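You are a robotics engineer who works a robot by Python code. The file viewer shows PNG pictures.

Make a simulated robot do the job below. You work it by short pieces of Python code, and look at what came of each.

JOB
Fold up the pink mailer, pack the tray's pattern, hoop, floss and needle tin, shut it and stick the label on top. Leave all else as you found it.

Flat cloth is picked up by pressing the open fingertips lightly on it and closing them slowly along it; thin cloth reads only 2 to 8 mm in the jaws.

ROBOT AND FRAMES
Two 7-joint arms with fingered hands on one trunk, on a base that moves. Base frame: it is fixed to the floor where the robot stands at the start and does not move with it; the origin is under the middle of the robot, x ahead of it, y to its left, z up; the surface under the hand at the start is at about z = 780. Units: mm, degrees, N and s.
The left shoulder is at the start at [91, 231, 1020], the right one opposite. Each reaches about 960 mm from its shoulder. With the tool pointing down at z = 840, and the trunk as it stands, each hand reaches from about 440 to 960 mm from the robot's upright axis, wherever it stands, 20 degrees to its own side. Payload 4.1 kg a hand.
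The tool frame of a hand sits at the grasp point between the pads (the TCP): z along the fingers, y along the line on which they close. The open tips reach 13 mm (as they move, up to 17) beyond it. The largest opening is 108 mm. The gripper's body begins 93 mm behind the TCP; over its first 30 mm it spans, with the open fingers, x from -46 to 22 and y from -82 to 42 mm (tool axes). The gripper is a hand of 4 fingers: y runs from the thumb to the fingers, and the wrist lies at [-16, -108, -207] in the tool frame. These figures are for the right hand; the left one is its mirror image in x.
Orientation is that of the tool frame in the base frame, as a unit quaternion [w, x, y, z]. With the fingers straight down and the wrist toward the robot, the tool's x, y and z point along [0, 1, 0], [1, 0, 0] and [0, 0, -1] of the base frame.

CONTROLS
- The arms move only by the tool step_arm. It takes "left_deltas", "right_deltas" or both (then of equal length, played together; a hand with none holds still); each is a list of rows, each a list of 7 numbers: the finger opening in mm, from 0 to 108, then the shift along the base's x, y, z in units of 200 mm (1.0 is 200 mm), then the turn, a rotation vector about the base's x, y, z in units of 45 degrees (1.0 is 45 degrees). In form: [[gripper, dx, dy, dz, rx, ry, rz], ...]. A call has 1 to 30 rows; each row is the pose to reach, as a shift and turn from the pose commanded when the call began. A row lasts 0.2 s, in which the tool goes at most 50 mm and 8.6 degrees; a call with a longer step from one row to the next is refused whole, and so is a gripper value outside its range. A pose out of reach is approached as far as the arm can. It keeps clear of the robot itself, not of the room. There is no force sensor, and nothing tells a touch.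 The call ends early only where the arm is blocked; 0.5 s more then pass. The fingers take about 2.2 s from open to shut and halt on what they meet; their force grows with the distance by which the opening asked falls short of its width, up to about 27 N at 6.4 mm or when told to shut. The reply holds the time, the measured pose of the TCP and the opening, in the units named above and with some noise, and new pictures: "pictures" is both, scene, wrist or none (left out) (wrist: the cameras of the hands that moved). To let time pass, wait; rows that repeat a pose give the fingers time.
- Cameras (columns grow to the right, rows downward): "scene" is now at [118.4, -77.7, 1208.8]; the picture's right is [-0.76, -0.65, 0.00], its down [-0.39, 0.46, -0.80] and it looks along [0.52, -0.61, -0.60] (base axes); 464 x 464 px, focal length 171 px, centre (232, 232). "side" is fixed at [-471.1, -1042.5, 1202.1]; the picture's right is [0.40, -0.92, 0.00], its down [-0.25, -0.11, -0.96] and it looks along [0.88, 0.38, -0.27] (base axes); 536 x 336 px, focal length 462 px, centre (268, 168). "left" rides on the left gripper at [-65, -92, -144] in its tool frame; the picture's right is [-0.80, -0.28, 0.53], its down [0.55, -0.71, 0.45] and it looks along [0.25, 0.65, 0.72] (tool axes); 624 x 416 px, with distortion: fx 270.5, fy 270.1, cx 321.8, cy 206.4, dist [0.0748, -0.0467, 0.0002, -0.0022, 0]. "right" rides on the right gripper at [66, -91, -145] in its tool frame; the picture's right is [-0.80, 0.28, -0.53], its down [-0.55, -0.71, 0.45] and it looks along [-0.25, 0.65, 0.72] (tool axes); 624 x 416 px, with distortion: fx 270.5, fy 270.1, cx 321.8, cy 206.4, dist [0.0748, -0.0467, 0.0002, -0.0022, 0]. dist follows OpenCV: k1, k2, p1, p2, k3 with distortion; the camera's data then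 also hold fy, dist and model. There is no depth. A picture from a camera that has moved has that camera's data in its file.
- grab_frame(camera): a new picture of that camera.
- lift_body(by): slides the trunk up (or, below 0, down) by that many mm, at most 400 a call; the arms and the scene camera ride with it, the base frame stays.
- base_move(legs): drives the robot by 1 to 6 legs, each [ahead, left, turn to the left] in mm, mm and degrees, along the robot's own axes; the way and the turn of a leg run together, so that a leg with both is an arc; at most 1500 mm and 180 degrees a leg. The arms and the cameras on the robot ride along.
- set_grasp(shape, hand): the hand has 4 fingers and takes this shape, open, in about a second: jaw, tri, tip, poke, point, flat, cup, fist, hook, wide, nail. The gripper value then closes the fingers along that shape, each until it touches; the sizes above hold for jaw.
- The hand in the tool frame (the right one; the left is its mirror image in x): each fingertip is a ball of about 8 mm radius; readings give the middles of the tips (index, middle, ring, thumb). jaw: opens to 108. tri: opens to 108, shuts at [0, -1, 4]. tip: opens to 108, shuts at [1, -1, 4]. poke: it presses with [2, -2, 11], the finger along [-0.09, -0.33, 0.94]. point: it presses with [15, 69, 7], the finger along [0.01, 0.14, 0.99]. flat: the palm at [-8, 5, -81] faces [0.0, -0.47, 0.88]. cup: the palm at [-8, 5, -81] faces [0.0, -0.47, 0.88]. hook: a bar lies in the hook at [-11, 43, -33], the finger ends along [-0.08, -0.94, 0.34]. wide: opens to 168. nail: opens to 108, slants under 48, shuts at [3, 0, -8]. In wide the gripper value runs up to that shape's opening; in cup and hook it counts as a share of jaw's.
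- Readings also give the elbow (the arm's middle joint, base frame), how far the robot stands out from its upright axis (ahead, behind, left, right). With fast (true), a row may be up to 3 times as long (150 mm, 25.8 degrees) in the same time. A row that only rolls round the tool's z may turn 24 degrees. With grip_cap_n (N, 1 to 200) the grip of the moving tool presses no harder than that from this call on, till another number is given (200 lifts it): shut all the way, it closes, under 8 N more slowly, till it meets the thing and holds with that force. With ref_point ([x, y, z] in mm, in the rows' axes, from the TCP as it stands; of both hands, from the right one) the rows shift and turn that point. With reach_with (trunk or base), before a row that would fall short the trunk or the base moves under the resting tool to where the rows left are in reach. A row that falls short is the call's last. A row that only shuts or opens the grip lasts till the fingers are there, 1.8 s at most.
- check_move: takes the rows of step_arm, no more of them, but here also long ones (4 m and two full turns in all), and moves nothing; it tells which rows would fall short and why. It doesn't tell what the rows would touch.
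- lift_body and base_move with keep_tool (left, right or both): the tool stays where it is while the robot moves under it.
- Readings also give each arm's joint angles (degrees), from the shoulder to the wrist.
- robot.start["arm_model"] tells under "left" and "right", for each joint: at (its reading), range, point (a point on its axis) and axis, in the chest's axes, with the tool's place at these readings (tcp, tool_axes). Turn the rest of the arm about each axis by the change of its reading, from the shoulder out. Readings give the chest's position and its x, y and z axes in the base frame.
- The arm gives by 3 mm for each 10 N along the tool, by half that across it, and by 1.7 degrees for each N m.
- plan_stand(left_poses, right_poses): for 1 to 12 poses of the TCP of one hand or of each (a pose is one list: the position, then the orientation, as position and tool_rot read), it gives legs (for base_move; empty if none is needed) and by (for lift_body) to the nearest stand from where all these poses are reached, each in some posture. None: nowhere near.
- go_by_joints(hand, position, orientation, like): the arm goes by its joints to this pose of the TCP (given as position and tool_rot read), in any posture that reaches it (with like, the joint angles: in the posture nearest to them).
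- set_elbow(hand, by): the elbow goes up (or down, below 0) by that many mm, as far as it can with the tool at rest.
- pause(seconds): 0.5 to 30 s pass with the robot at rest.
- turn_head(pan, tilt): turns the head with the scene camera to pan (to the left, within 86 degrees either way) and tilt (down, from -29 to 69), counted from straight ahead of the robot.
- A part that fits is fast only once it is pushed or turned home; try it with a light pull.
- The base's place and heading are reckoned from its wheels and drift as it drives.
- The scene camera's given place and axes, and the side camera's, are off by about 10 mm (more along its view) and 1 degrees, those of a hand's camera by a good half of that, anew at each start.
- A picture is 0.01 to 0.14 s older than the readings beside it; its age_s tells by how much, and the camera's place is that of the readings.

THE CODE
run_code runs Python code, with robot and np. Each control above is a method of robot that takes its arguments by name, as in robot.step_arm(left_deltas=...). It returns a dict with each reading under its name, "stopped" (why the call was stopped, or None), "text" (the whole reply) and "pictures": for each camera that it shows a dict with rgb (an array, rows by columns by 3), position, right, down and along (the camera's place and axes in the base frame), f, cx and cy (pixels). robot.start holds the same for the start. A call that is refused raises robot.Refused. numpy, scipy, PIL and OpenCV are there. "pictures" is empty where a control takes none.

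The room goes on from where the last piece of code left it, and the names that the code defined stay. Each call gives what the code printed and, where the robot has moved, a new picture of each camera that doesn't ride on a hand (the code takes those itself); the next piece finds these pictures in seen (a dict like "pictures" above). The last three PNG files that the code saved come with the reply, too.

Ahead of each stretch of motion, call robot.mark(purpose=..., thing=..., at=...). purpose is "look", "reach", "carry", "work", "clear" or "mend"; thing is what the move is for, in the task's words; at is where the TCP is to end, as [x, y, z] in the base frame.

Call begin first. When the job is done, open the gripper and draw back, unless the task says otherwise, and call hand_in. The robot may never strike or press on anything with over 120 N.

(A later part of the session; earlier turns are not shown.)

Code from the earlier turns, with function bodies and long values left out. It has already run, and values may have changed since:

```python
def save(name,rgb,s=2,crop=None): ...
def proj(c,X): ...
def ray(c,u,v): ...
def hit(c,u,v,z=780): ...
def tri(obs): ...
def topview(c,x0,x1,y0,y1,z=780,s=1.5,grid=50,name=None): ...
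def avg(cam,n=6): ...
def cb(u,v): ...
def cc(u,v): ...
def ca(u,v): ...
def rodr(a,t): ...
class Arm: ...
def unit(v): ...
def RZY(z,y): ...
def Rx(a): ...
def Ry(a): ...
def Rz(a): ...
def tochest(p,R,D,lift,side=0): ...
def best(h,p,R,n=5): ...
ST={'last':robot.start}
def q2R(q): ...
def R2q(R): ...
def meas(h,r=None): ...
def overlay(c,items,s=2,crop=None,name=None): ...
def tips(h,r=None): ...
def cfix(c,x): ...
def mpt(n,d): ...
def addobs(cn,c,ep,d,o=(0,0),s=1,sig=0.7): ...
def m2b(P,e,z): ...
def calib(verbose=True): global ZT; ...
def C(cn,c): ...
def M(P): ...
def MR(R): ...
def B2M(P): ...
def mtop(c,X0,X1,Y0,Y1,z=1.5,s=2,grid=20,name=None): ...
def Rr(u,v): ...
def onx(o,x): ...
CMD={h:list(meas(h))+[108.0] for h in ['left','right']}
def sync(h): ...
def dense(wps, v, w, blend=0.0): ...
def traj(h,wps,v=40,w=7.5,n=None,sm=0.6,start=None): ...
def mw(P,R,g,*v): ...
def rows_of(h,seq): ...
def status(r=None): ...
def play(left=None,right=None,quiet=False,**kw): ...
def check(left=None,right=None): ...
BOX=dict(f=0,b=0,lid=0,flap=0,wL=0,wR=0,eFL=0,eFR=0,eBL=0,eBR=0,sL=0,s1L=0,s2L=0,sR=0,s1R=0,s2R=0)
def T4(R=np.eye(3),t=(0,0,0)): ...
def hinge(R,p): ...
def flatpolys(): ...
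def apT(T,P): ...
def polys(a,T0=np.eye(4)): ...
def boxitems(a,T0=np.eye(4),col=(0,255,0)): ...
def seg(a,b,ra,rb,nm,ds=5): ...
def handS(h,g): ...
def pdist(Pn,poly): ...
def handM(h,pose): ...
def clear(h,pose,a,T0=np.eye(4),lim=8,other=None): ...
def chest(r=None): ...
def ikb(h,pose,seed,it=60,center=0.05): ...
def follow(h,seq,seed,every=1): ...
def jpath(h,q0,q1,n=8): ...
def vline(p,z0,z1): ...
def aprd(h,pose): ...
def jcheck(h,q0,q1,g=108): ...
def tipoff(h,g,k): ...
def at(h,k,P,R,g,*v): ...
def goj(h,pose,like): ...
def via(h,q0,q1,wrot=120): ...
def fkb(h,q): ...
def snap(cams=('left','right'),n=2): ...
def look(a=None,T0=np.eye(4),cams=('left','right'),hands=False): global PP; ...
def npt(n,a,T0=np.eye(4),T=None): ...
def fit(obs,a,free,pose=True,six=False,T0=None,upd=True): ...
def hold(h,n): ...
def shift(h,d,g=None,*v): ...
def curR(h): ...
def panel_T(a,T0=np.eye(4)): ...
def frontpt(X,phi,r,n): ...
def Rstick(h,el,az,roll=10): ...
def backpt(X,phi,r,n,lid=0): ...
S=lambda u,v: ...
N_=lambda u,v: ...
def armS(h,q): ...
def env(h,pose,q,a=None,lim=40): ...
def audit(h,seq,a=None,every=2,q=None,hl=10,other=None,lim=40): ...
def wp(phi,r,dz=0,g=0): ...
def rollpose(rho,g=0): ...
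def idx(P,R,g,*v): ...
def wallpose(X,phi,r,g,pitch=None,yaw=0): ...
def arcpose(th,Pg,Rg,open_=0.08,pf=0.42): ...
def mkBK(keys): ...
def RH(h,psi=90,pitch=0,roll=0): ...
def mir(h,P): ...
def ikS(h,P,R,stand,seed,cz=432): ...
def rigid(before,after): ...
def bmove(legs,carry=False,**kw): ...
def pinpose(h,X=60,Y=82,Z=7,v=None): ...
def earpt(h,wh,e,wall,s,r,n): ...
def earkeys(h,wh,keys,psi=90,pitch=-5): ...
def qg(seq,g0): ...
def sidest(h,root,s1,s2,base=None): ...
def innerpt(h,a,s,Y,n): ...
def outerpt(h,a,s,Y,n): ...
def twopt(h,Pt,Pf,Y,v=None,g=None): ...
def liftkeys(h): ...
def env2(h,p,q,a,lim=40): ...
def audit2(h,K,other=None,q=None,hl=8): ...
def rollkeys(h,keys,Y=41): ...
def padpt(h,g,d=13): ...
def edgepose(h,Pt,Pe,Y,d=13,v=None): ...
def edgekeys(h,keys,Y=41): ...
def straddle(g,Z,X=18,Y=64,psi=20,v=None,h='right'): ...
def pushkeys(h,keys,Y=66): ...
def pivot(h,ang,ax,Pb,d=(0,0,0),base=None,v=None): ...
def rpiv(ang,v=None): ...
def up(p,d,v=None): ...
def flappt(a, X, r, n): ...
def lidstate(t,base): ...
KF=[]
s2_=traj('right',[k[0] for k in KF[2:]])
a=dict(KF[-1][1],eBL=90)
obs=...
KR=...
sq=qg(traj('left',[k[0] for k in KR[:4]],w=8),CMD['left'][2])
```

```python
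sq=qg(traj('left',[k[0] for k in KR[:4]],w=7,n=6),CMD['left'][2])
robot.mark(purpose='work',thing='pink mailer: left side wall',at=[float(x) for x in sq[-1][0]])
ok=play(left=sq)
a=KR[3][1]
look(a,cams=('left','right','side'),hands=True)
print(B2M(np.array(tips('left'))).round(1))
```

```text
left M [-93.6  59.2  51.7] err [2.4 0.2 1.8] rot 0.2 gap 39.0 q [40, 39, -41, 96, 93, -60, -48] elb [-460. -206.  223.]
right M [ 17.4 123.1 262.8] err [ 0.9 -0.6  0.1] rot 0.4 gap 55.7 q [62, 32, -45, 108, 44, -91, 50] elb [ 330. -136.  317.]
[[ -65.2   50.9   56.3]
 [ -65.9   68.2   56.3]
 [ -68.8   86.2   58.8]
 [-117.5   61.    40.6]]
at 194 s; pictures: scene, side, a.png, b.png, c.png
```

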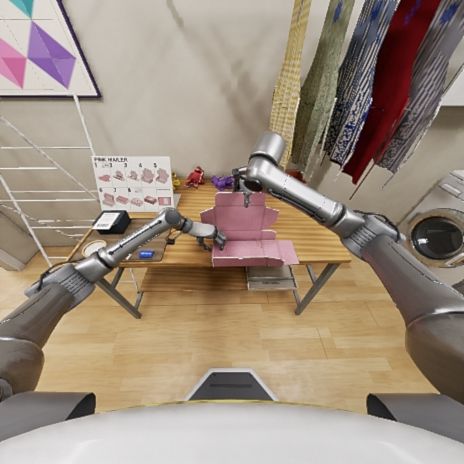

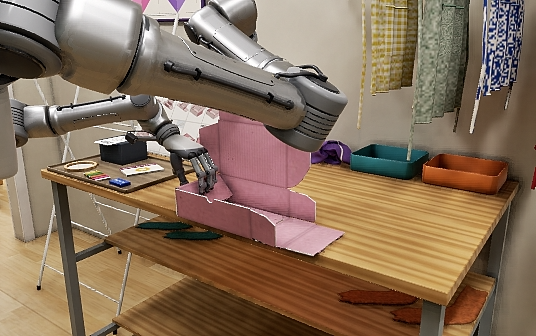

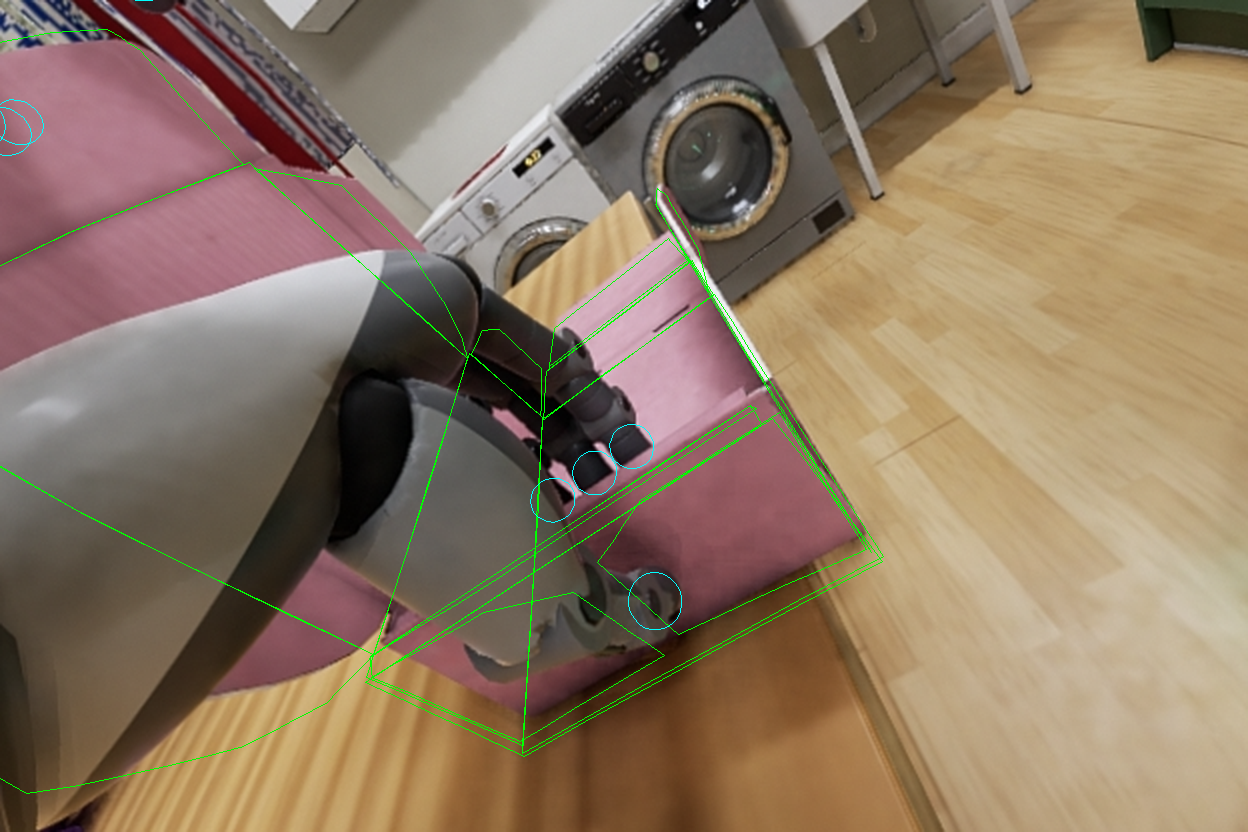

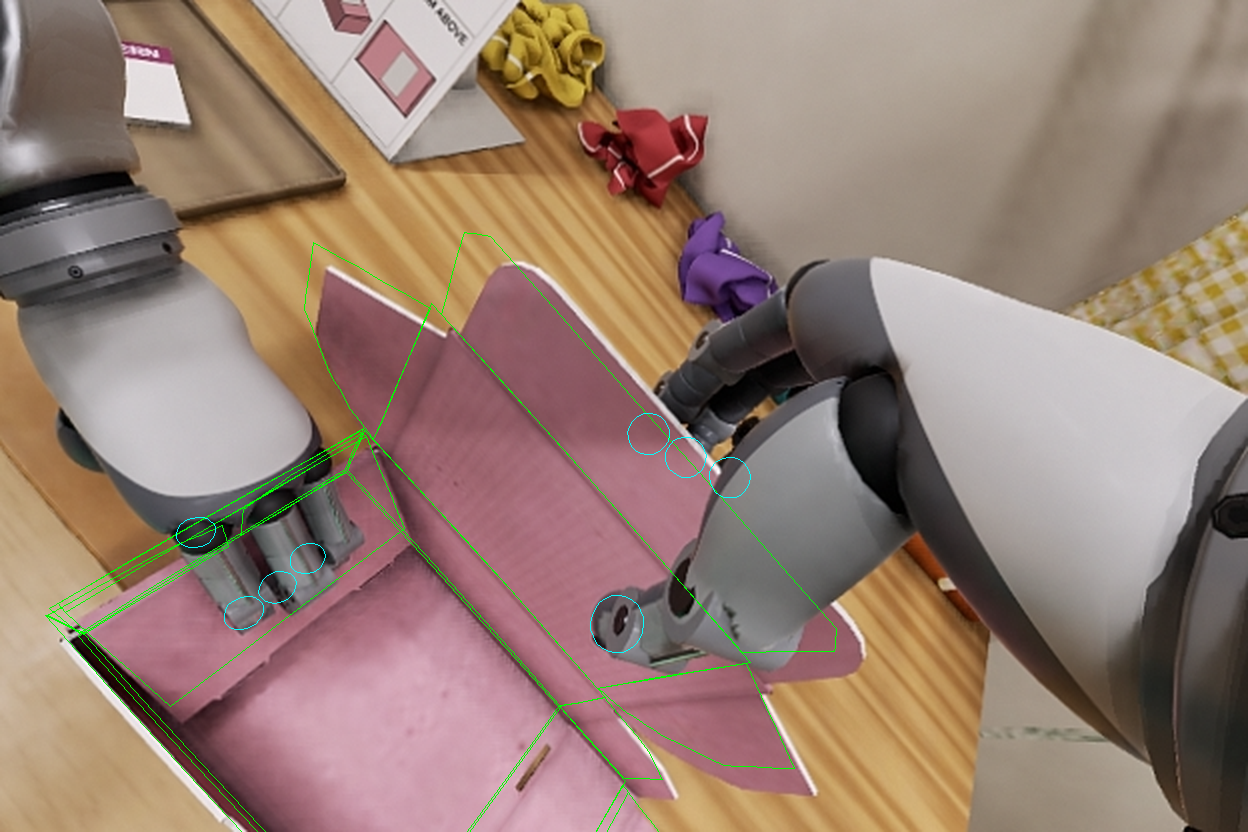

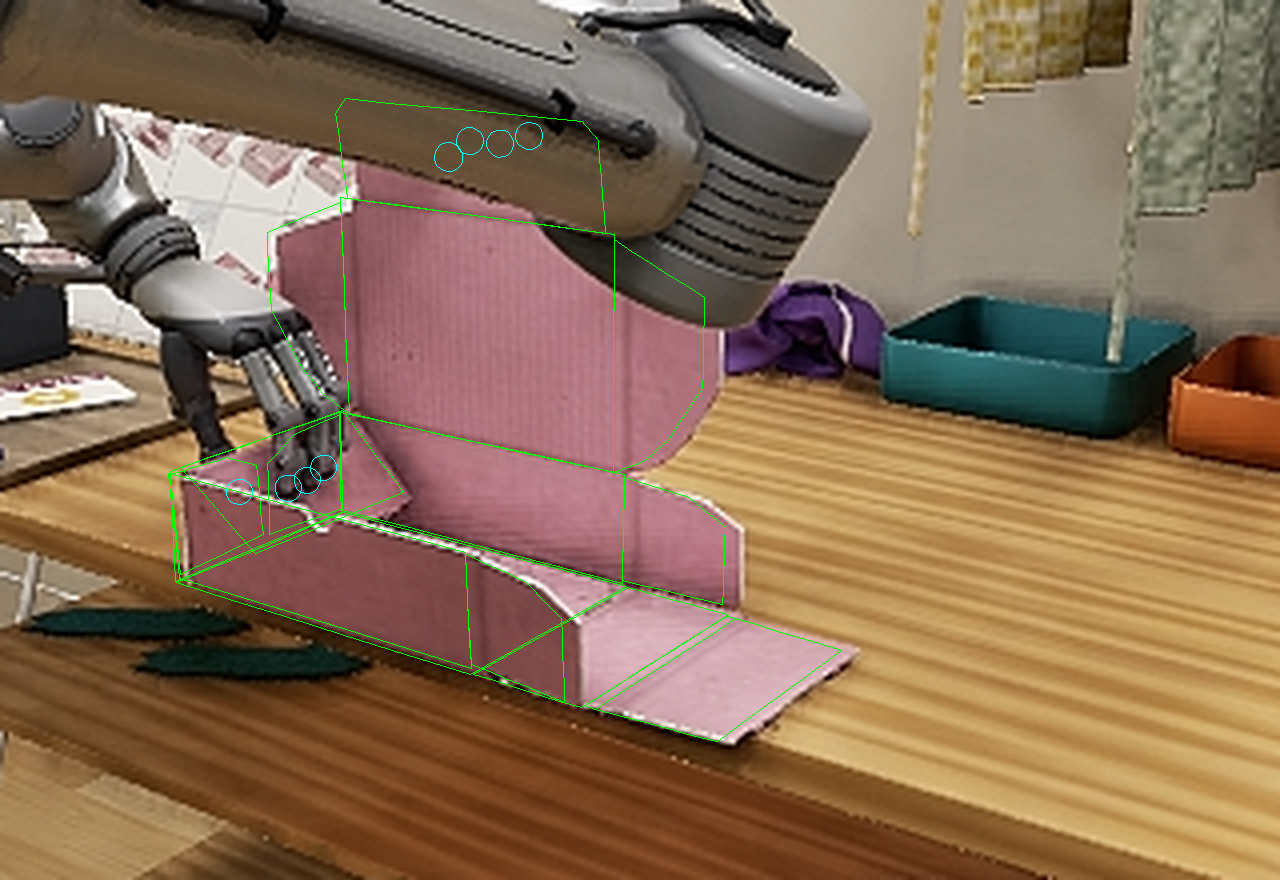

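```python
a=dict(KR[3][1])
obs=[('right',PP['right'],{'LeF4':(63,640),'LiF=':(183,724),'LiB=':(412,542),'ReB4':(621,716),'ReB2':(675,797),'Rw2':(815,794),'Lw2':(329,268),'Lw3':(445,335),'Rs3':(547,747),'Rs4':(520,788)},(0,0),2),
     ('left',PP['left'],{'LF-':(866,536),'LoF-':(760,391),'LeB4-':(380,640),'LeF4-':(770,380),'LB-':(533,716)},(0,0),2),
     ('side',PP['side'],{'LeF4':(183,476),'ReF1':(582,705),'ReF2':(580,618),'ReB2':(743,530),'RiF':(731,742),'RiB':(859,651),'Lw2':(275,236),'ReF4':(481,555),'LiB-':(411,499)},(130,70),4)]
obs[0][2].pop('Rs3'); obs[0][2].pop('Rs4')
T=fit(obs,a,['f','b','sL','s2L','lid','wL','wR','eFR','eBR'],upd=True)
A3=dict(a)
look(a,cams=('left','right'),hands=True)
overlay(C('left',PP['left']),[],6,(290,160,460,310),'c.png')
print(B2M(np.array(tips('left'))).round(1)); print(ST['last']['left_fingertips'])
```

```text
pose [ 371.8 -539.5  -12.4] shift in M [12.9 -1.9] dth -0.2 {'f': np.float64(86.8), 'b': np.float64(88.0), 'sL': np.float64(90.0), 's2L': np.float64(67.4), 'lid': np.float64(3.2), 'wL': np.float64(5.7), 'wR': np.float64(-0.8), 'eFR': np.float64(-7.6), 'eBR': np.float64(-1.4)} 
 rms 1.08 [(('left', 'LF-'), [0.6, -4.9])]
[[ -78.3   52.5   56.3]
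 [ -79.1   69.8   56.3]
 [ -82.    87.8   58.8]
 [-130.6   62.4   40.6]]
[[-8.4, 28.5, 3.8], [8.9, 27.9, 3.6], [26.9, 25.9, 0.4], [1.9, -26.0, 3.8]]
at 194 s; pictures: a.png, b.png, c.png
```

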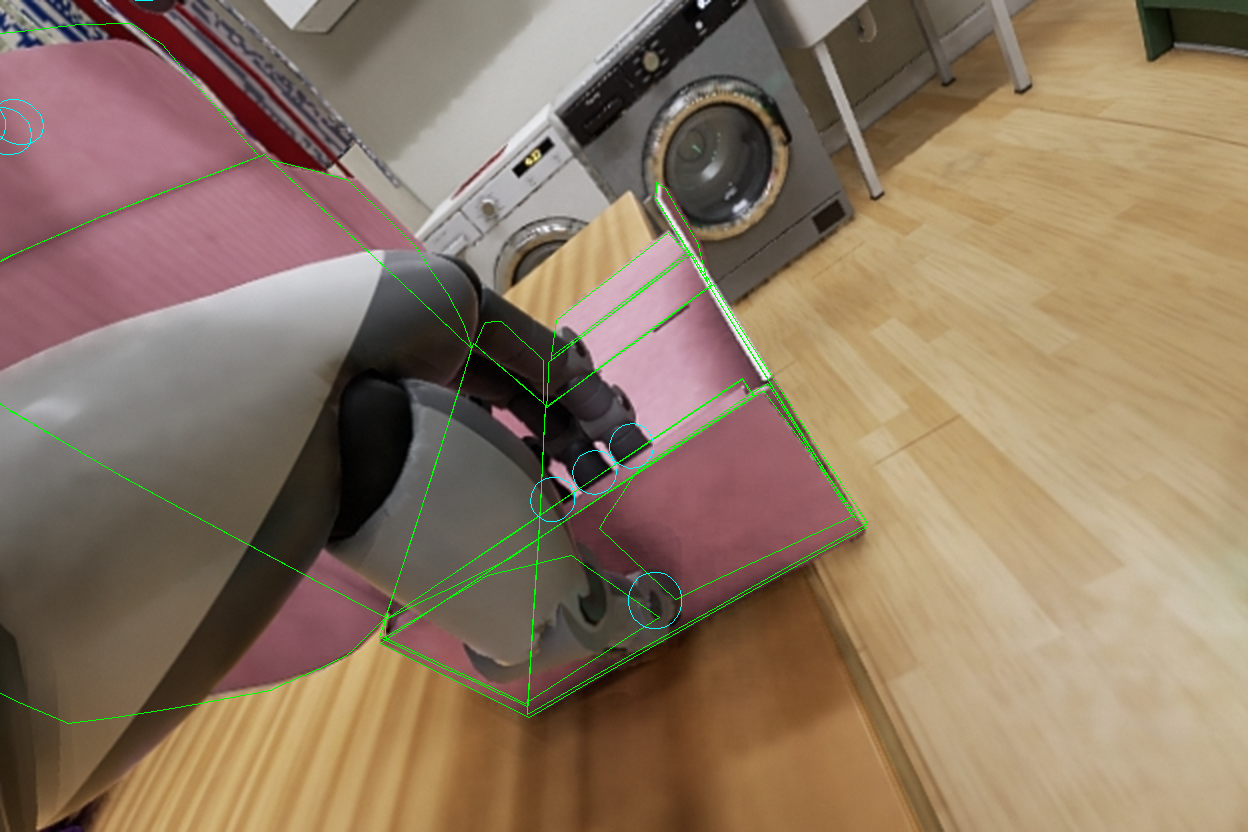

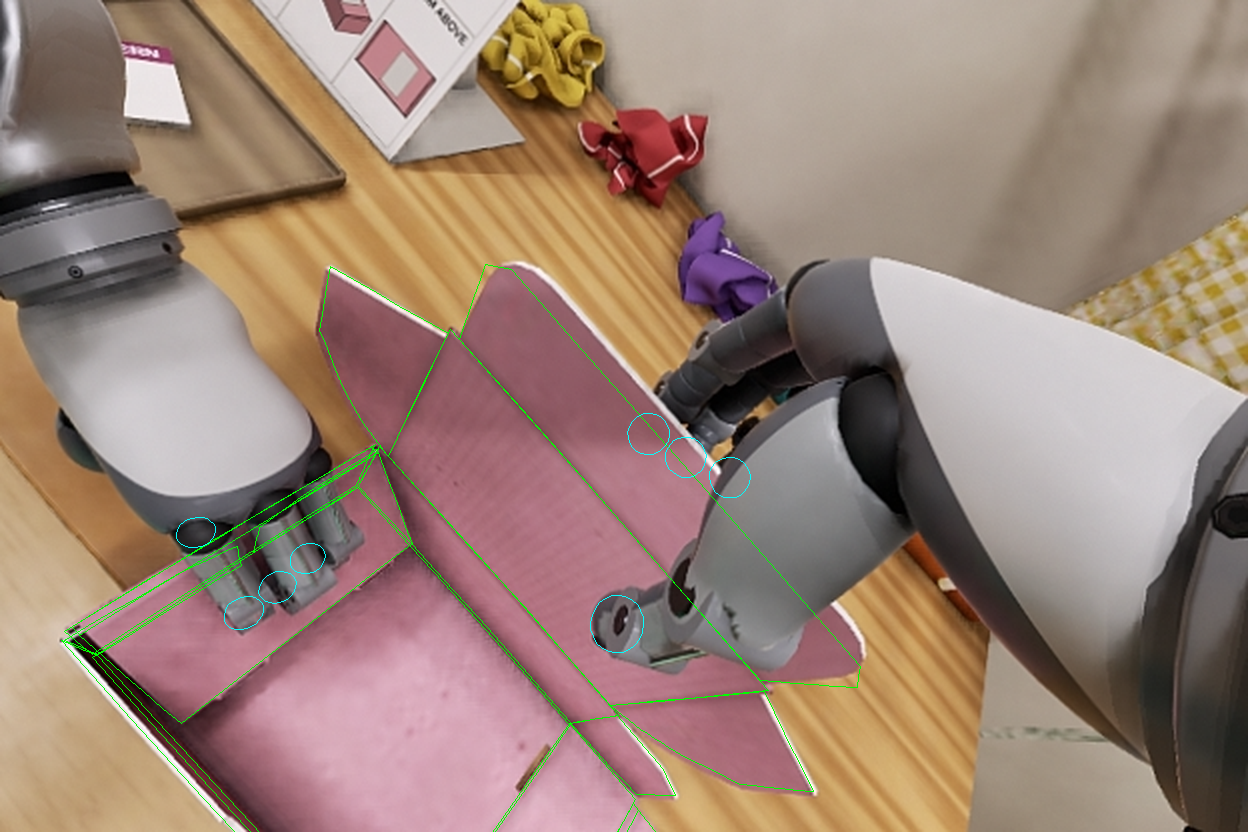

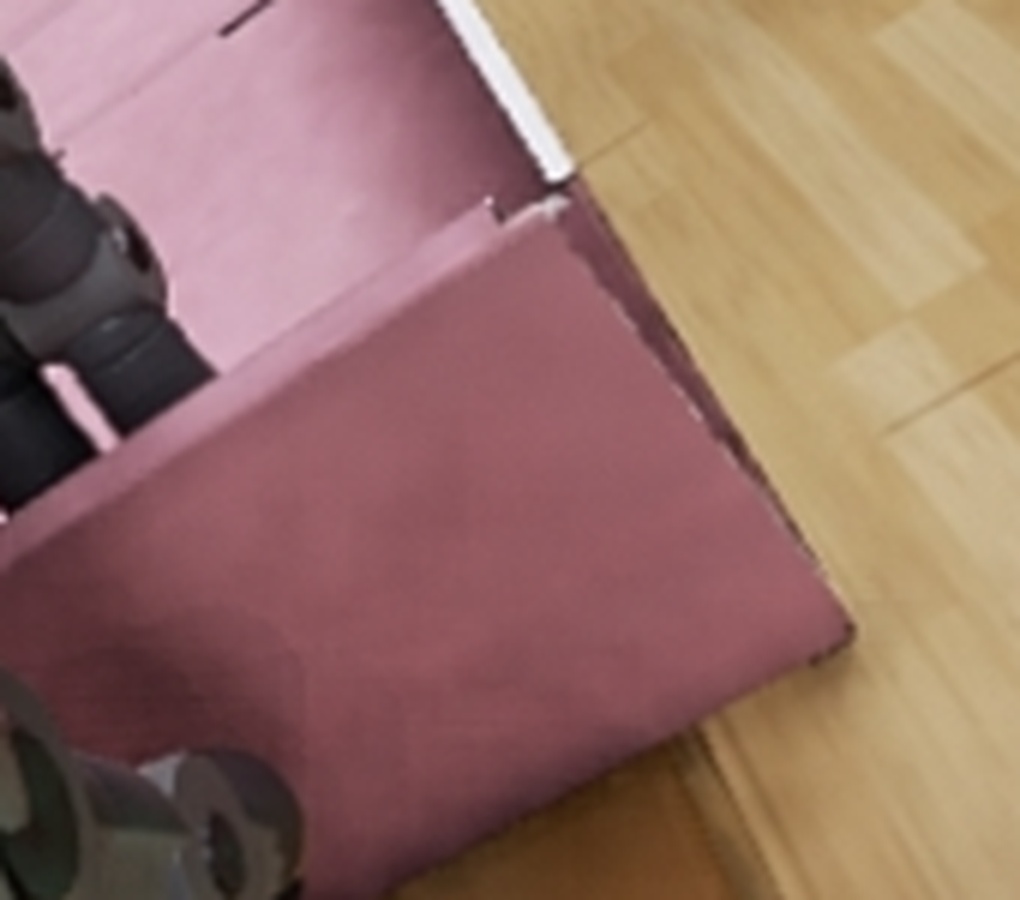

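```python
BOX.update(f=87,b=88,lid=3,eFL=90,eBL=90)
KR=rollkeys('left',[(90.5,73,73,37,36,8.5,8),(90.5,82,82,39,33,8,8),(90,90,90,41,32,8,6)],60)
q=audit2('left',KR,other=CMD['right'])
sq=qg(traj('left',[k[0] for k in KR],w=6,n=6),CMD['left'][2])
sq+=[(sq[-1][0],sq[-1][1],0)]
print([round(s[2]) for s in sq])
robot.mark(purpose='work',thing='pink mailer: left side wall',at=[float(x) for x in sq[-1][0]])
ok=play(left=sq)
a=KR[-1][1]
look(a,cams=('left','right','side'),hands=True)
print(B2M(np.array(tips('left'))).round(1)); print(ST['last']['text'][:400])
```

```text
pitch 15 g 28
   pitch 7 g 18
   pitch -4 g 7
[-103.   60.   47.] 28 [41, 38, -43, 95, 91, -60, -47]  {} {'eFL/thumb': 3.2, 'sL/thumb': 0.5, 's2L/index': -0.4, 's2L/middle': -0.0, 's2L/ring': 1.2}
[-106.   60.   40.] 18 [45, 38, -48, 96, 85, -62, -40]  {} {'eFL/thumb': 2.7, 'sL/thumb': -0.0, 's2L/index': -0.3, 's2L/middle': -0.0, 's2L/ring': 0.5}
[-110.   60.   36.] 7 [50, 38, -55, 97, 79, -65, -32]  {} {'eFL/index': 3.4, 'eFL/middle': 3.5, 'eFL/thumb': 3.0, 'eBL/middle': 7.5, 'eBL/ring': 3.8, 'sL/index': 6.4, 'sL/middle': 6.5, 'sL/ring': 6.7, 'sL/thumb': -0.0, 's2L/index': -0.1, 's2L/middle': -0.0, 's2L/ring': 0.2, 's2L/thumb': 6.5}
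[38, 28, 21, 15, 7, 7, 0]
left M [-109.2   60.2   38. ] err [1.1 0.2 2.4] rot 0.5 gap 26.4 q [48, 37, -52, 98, 77, -67, -31] elb [-449. -170.  251.]
right M [  4.8 125.3 263.1] err [ 1.7 -0.3  0.4] rot 0.3 gap 55.8 q [62, 32, -45, 108, 44, -91, 50] elb [ 317. -133.  317.]
[[ -89.3   52.6   33.2]
 [ -88.    70.4   32.3]
 [ -89.6   87.3   36.1]
 [-124.7   60.    36.8]]
time_s: 196.1
left_position: [454.0, -445.7, 818.4]
left_tool_rot: [-0.034, 0.994, -0.104, 0.005]
left_finger_gap: 26.4
left_shape: jaw
left_fingertips: [[-7.8, 20.1, 3.4], [10.0, 21.6, 4.3], [26.9, 19.9, 0.6], [-0.1, -15.4, 2.3]]
left_joint angles: [48.1, 37.4, -52.1, 98.2, 77.0, -67.4, -31.4]
left_elbow: [302.2, -64.2, 1031.7]
right_position: [493.1, -571.0, 1043.5]
right_tool_rot: [-0.003, 0.66
at 196 s; pictures: scene, side, a.png, b.png, c.png
```

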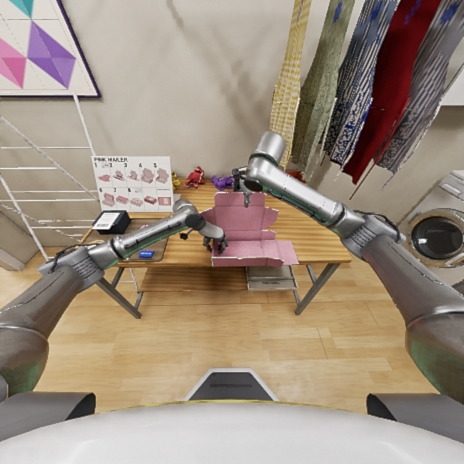

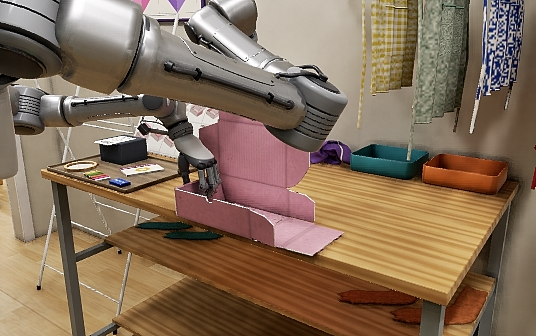

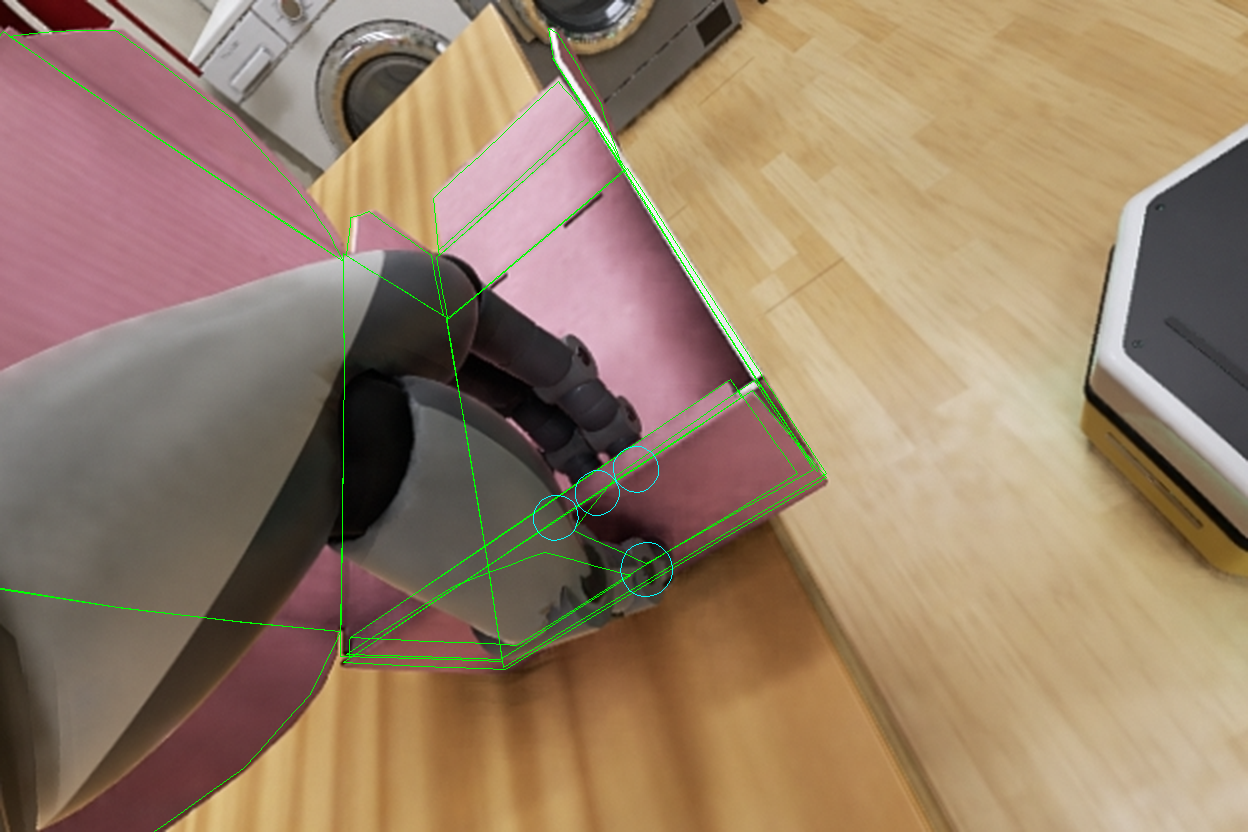

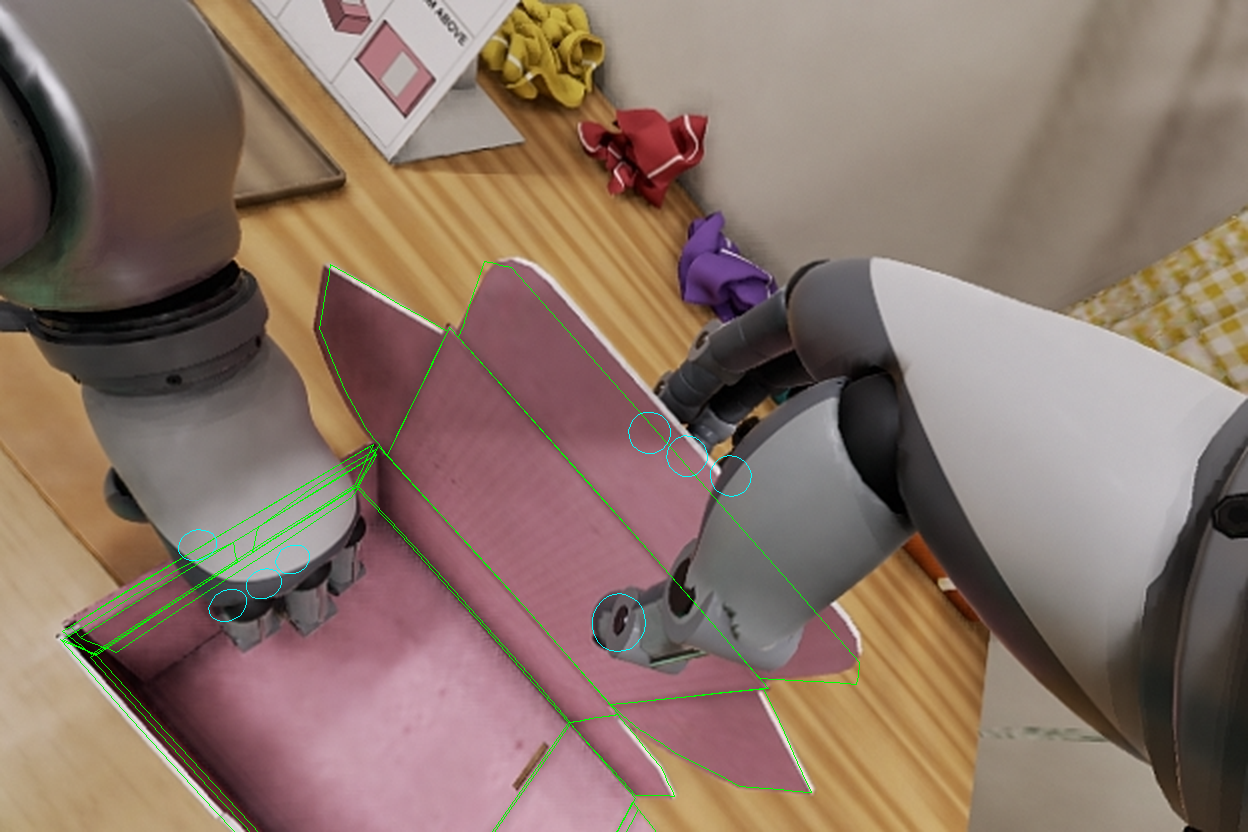

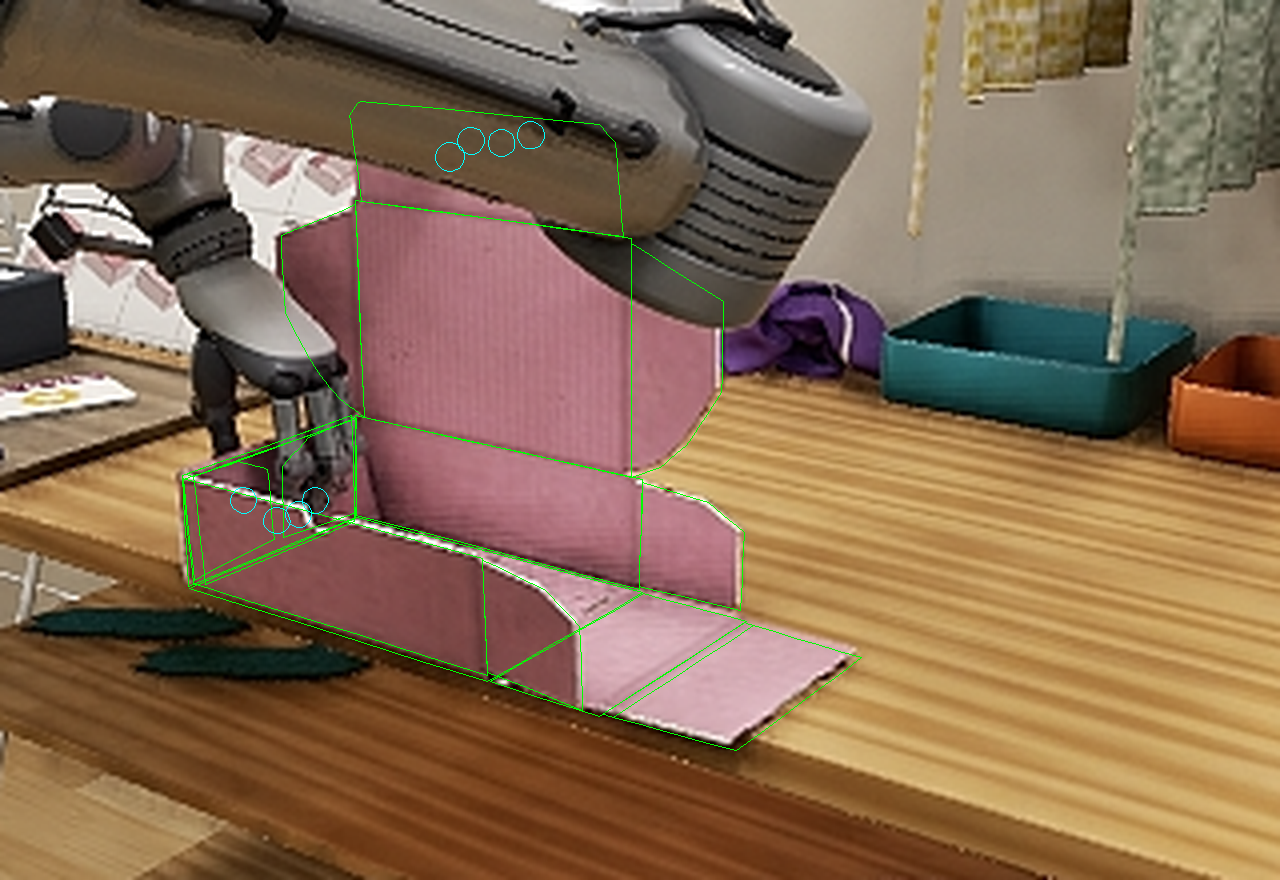

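```python
P2=snap(['right','side','scene','left'],4)
def gam(c,g=0.6):
    c=dict(c); c['rgb']=(255*(c['rgb']/255.)**g).astype(np.uint8); return c
a=sidest('left',90,81,82)
overlay(C('right',gam(P2['right'])),[],6,(20,210,220,370),'a.png')
overlay(C('right',gam(P2['right'])),boxitems(a,np.eye(4)),6,(20,210,220,370),'b.png')
overlay(C('side',gam(P2['side'])),[],14,(165,155,245,225),'c.png')
print(ST['last']['text'])
```

```text
time_s: 196.1
left_position: [454.0, -445.7, 818.4]
left_tool_rot: [-0.034, 0.994, -0.104, 0.005]
left_finger_gap: 26.4
left_shape: jaw
left_fingertips: [[-7.8, 20.1, 3.4], [10.0, 21.6, 4.3], [26.9, 19.9, 0.6], [-0.1, -15.4, 2.3]]
left_joint angles: [48.1, 37.4, -52.1, 98.2, 77.0, -67.4, -31.4]
left_elbow: [302.2, -64.2, 1031.7]
right_position: [493.1, -571.0, 1043.5]
right_tool_rot: [-0.003, 0.665, 0.746, 0.0]
right_finger_gap: 55.8
right_shape: jaw
right_fingertips: [[9.2, 34.5, 3.8], [-9.4, 36.2, 4.6], [-27.7, 35.8, -0.8], [-2.9, -35.6, 2.6]]
right_joint angles: [62.1, 32.1, -45.1, 108.2, 44.5, -91.3, 50.0]
right_elbow: [173.6, -820.8, 1096.9]
left joints allow a turn about the tool's z of: [80.0, -150.0]
trunk travel left (down, up): [-719.0, 221.0]
robot x, y, heading: [-157.6, -374.4, -13.9]
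stands out: [756.0, 289.0, 489.0, 430.0]
chest position: [-154.2, -374.6, 1212.7]
chest axes: [[0.9711, -0.2388, -0.0045], [0.2388, 0.9711, -0.0001], [0.0044, -0.001, 1.0]]
head pan, tilt: [0.0, 44.9]
at 196 s; pictures: a.png, b.png, c.png
```

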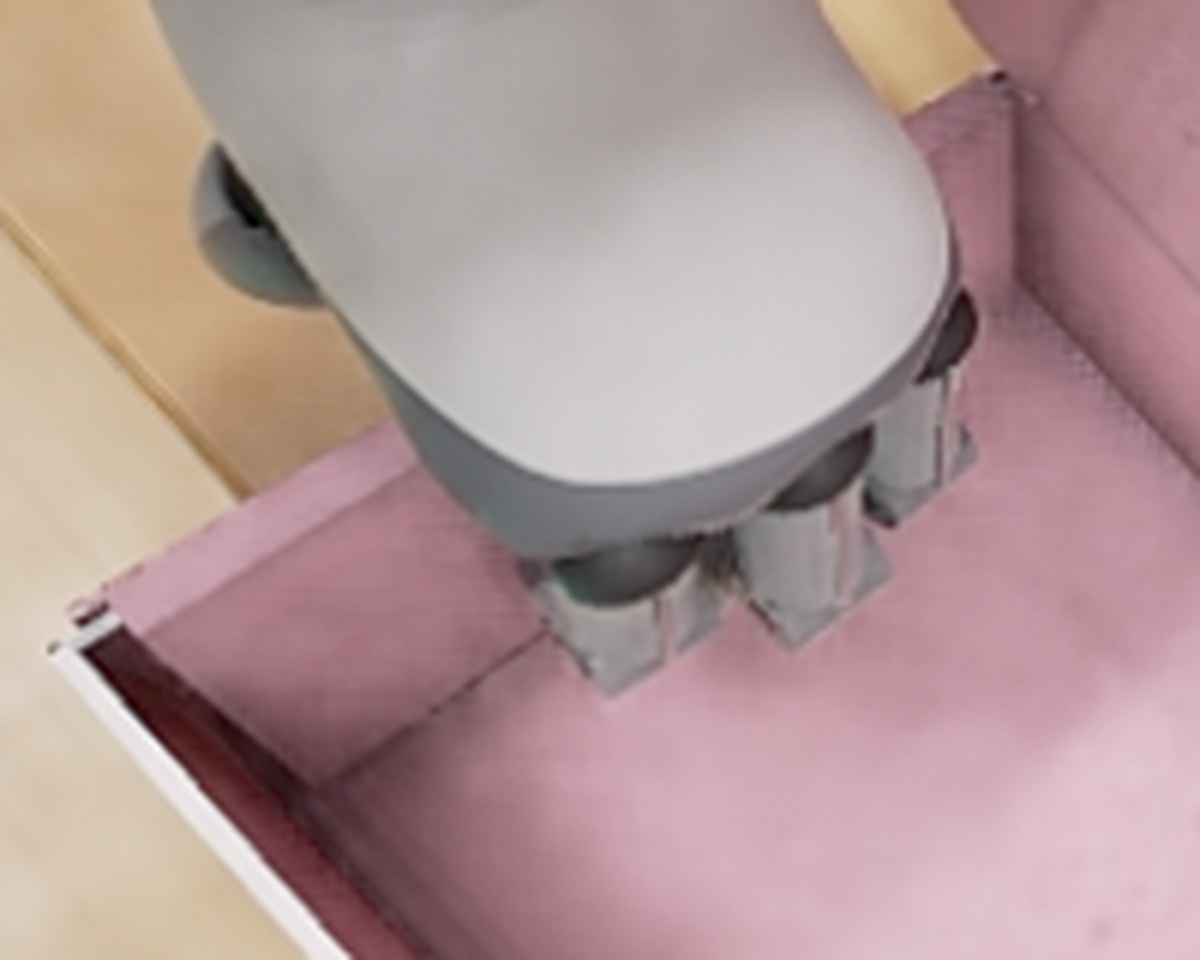

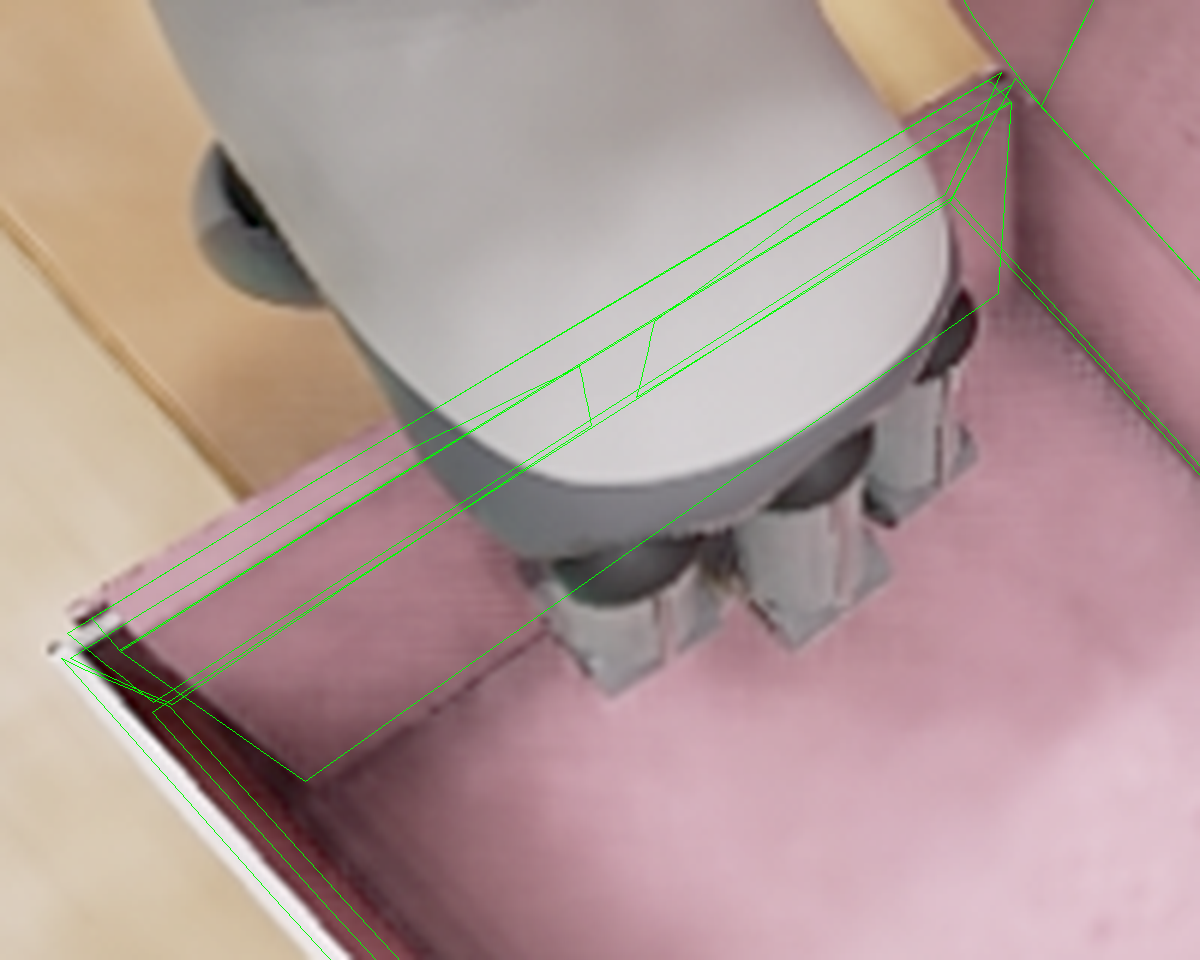

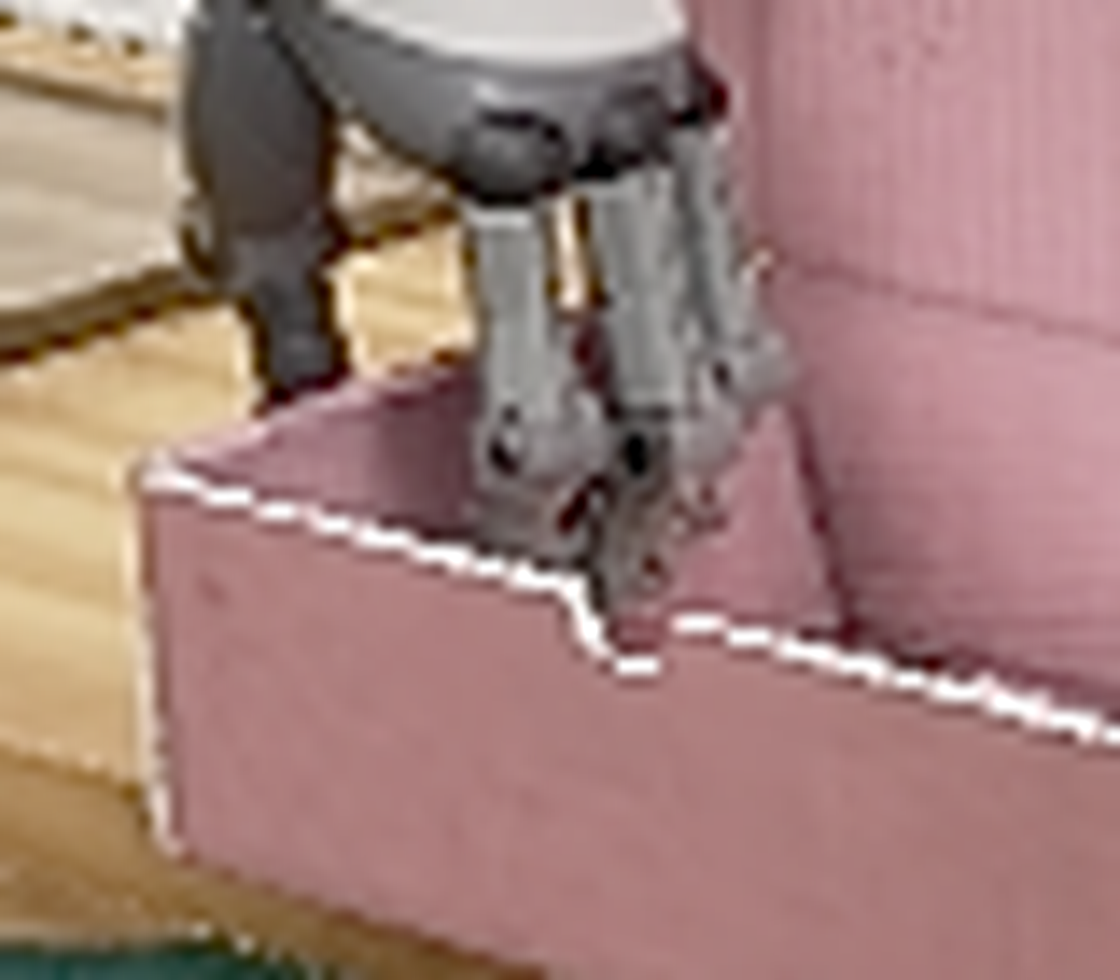

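```python
r=robot.pause(seconds=1.5); ST['last']=r
print(r['left_finger_gap'],r['left_fingertips'],r['time_s'])
import re
print([k for k in r.keys()])
```

```text
20.9 [[-8.4, 17.7, 3.7], [11.1, 19.0, 4.3], [26.7, 18.3, -0.3], [-0.1, -14.0, 2.0]] 197.6
['stopped', 'text', 'time_s', 'left_position', 'left_tool_rot', 'left_finger_gap', 'left_shape', 'left_fingertips', 'left_joint angles', 'left_elbow', 'right_position', 'right_tool_rot', 'right_finger_gap', 'right_shape', 'right_fingertips', 'right_joint angles', 'right_elbow', 'trunk travel left (down, up)', 'robot x, y, heading', 'stands out', 'chest position', 'chest axes', 'head pan, tilt', 'pictures']
at 198 s; pictures: scene, side
```

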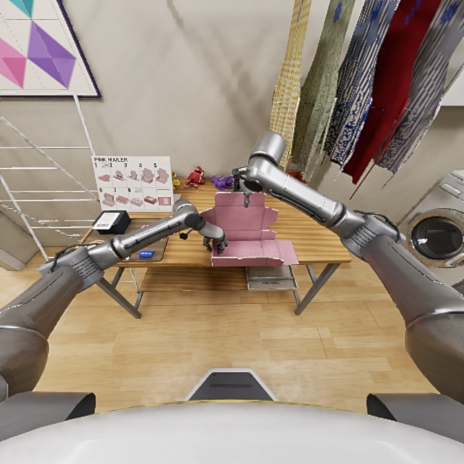

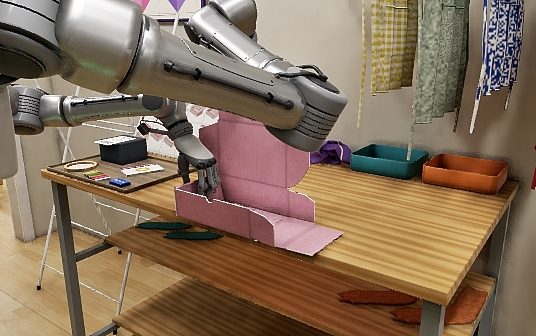

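```python
for i in range(3):
    r=robot.pause(seconds=1.0); ST['last']=r
    print(r['left_finger_gap'],r['left_fingertips'],r['time_s'],B2M(meas('left')[0]).round(1))
P2=snap(['right','side','scene','left'],3)
a=sidest('left',90,83,83)
overlay(C('right',gam(P2['right'])),[],6,(20,210,220,370),'a.png')
overlay(C('right',gam(P2['right'])),boxitems(a,np.eye(4)),6,(20,210,220,370),'b.png')
overlay(C('left',gam(P2['left'])),[],6,(280,160,440,300),'c.png')
```

```text
13.2 [[-8.0, 13.8, 2.6], [8.9, 14.5, 2.7], [26.9, 13.8, -1.0], [-2.2, -5.7, 1.1]] 199.5 [-109.9   59.    37.6]
13.3 [[-7.8, 11.9, 3.3], [9.8, 14.1, 2.4], [26.9, 13.8, -1.0], [-1.6, -5.7, 0.0]] 200.5 [-109.9   59.    37.5]
13.3 [[-7.8, 11.9, 3.3], [9.8, 14.1, 2.4], [26.9, 13.8, -1.0], [-1.6, -5.7, 0.0]] 201.5 [-109.9   59.    37.5]
at 201 s; pictures: scene, side, a.png, b.png, c.png
```

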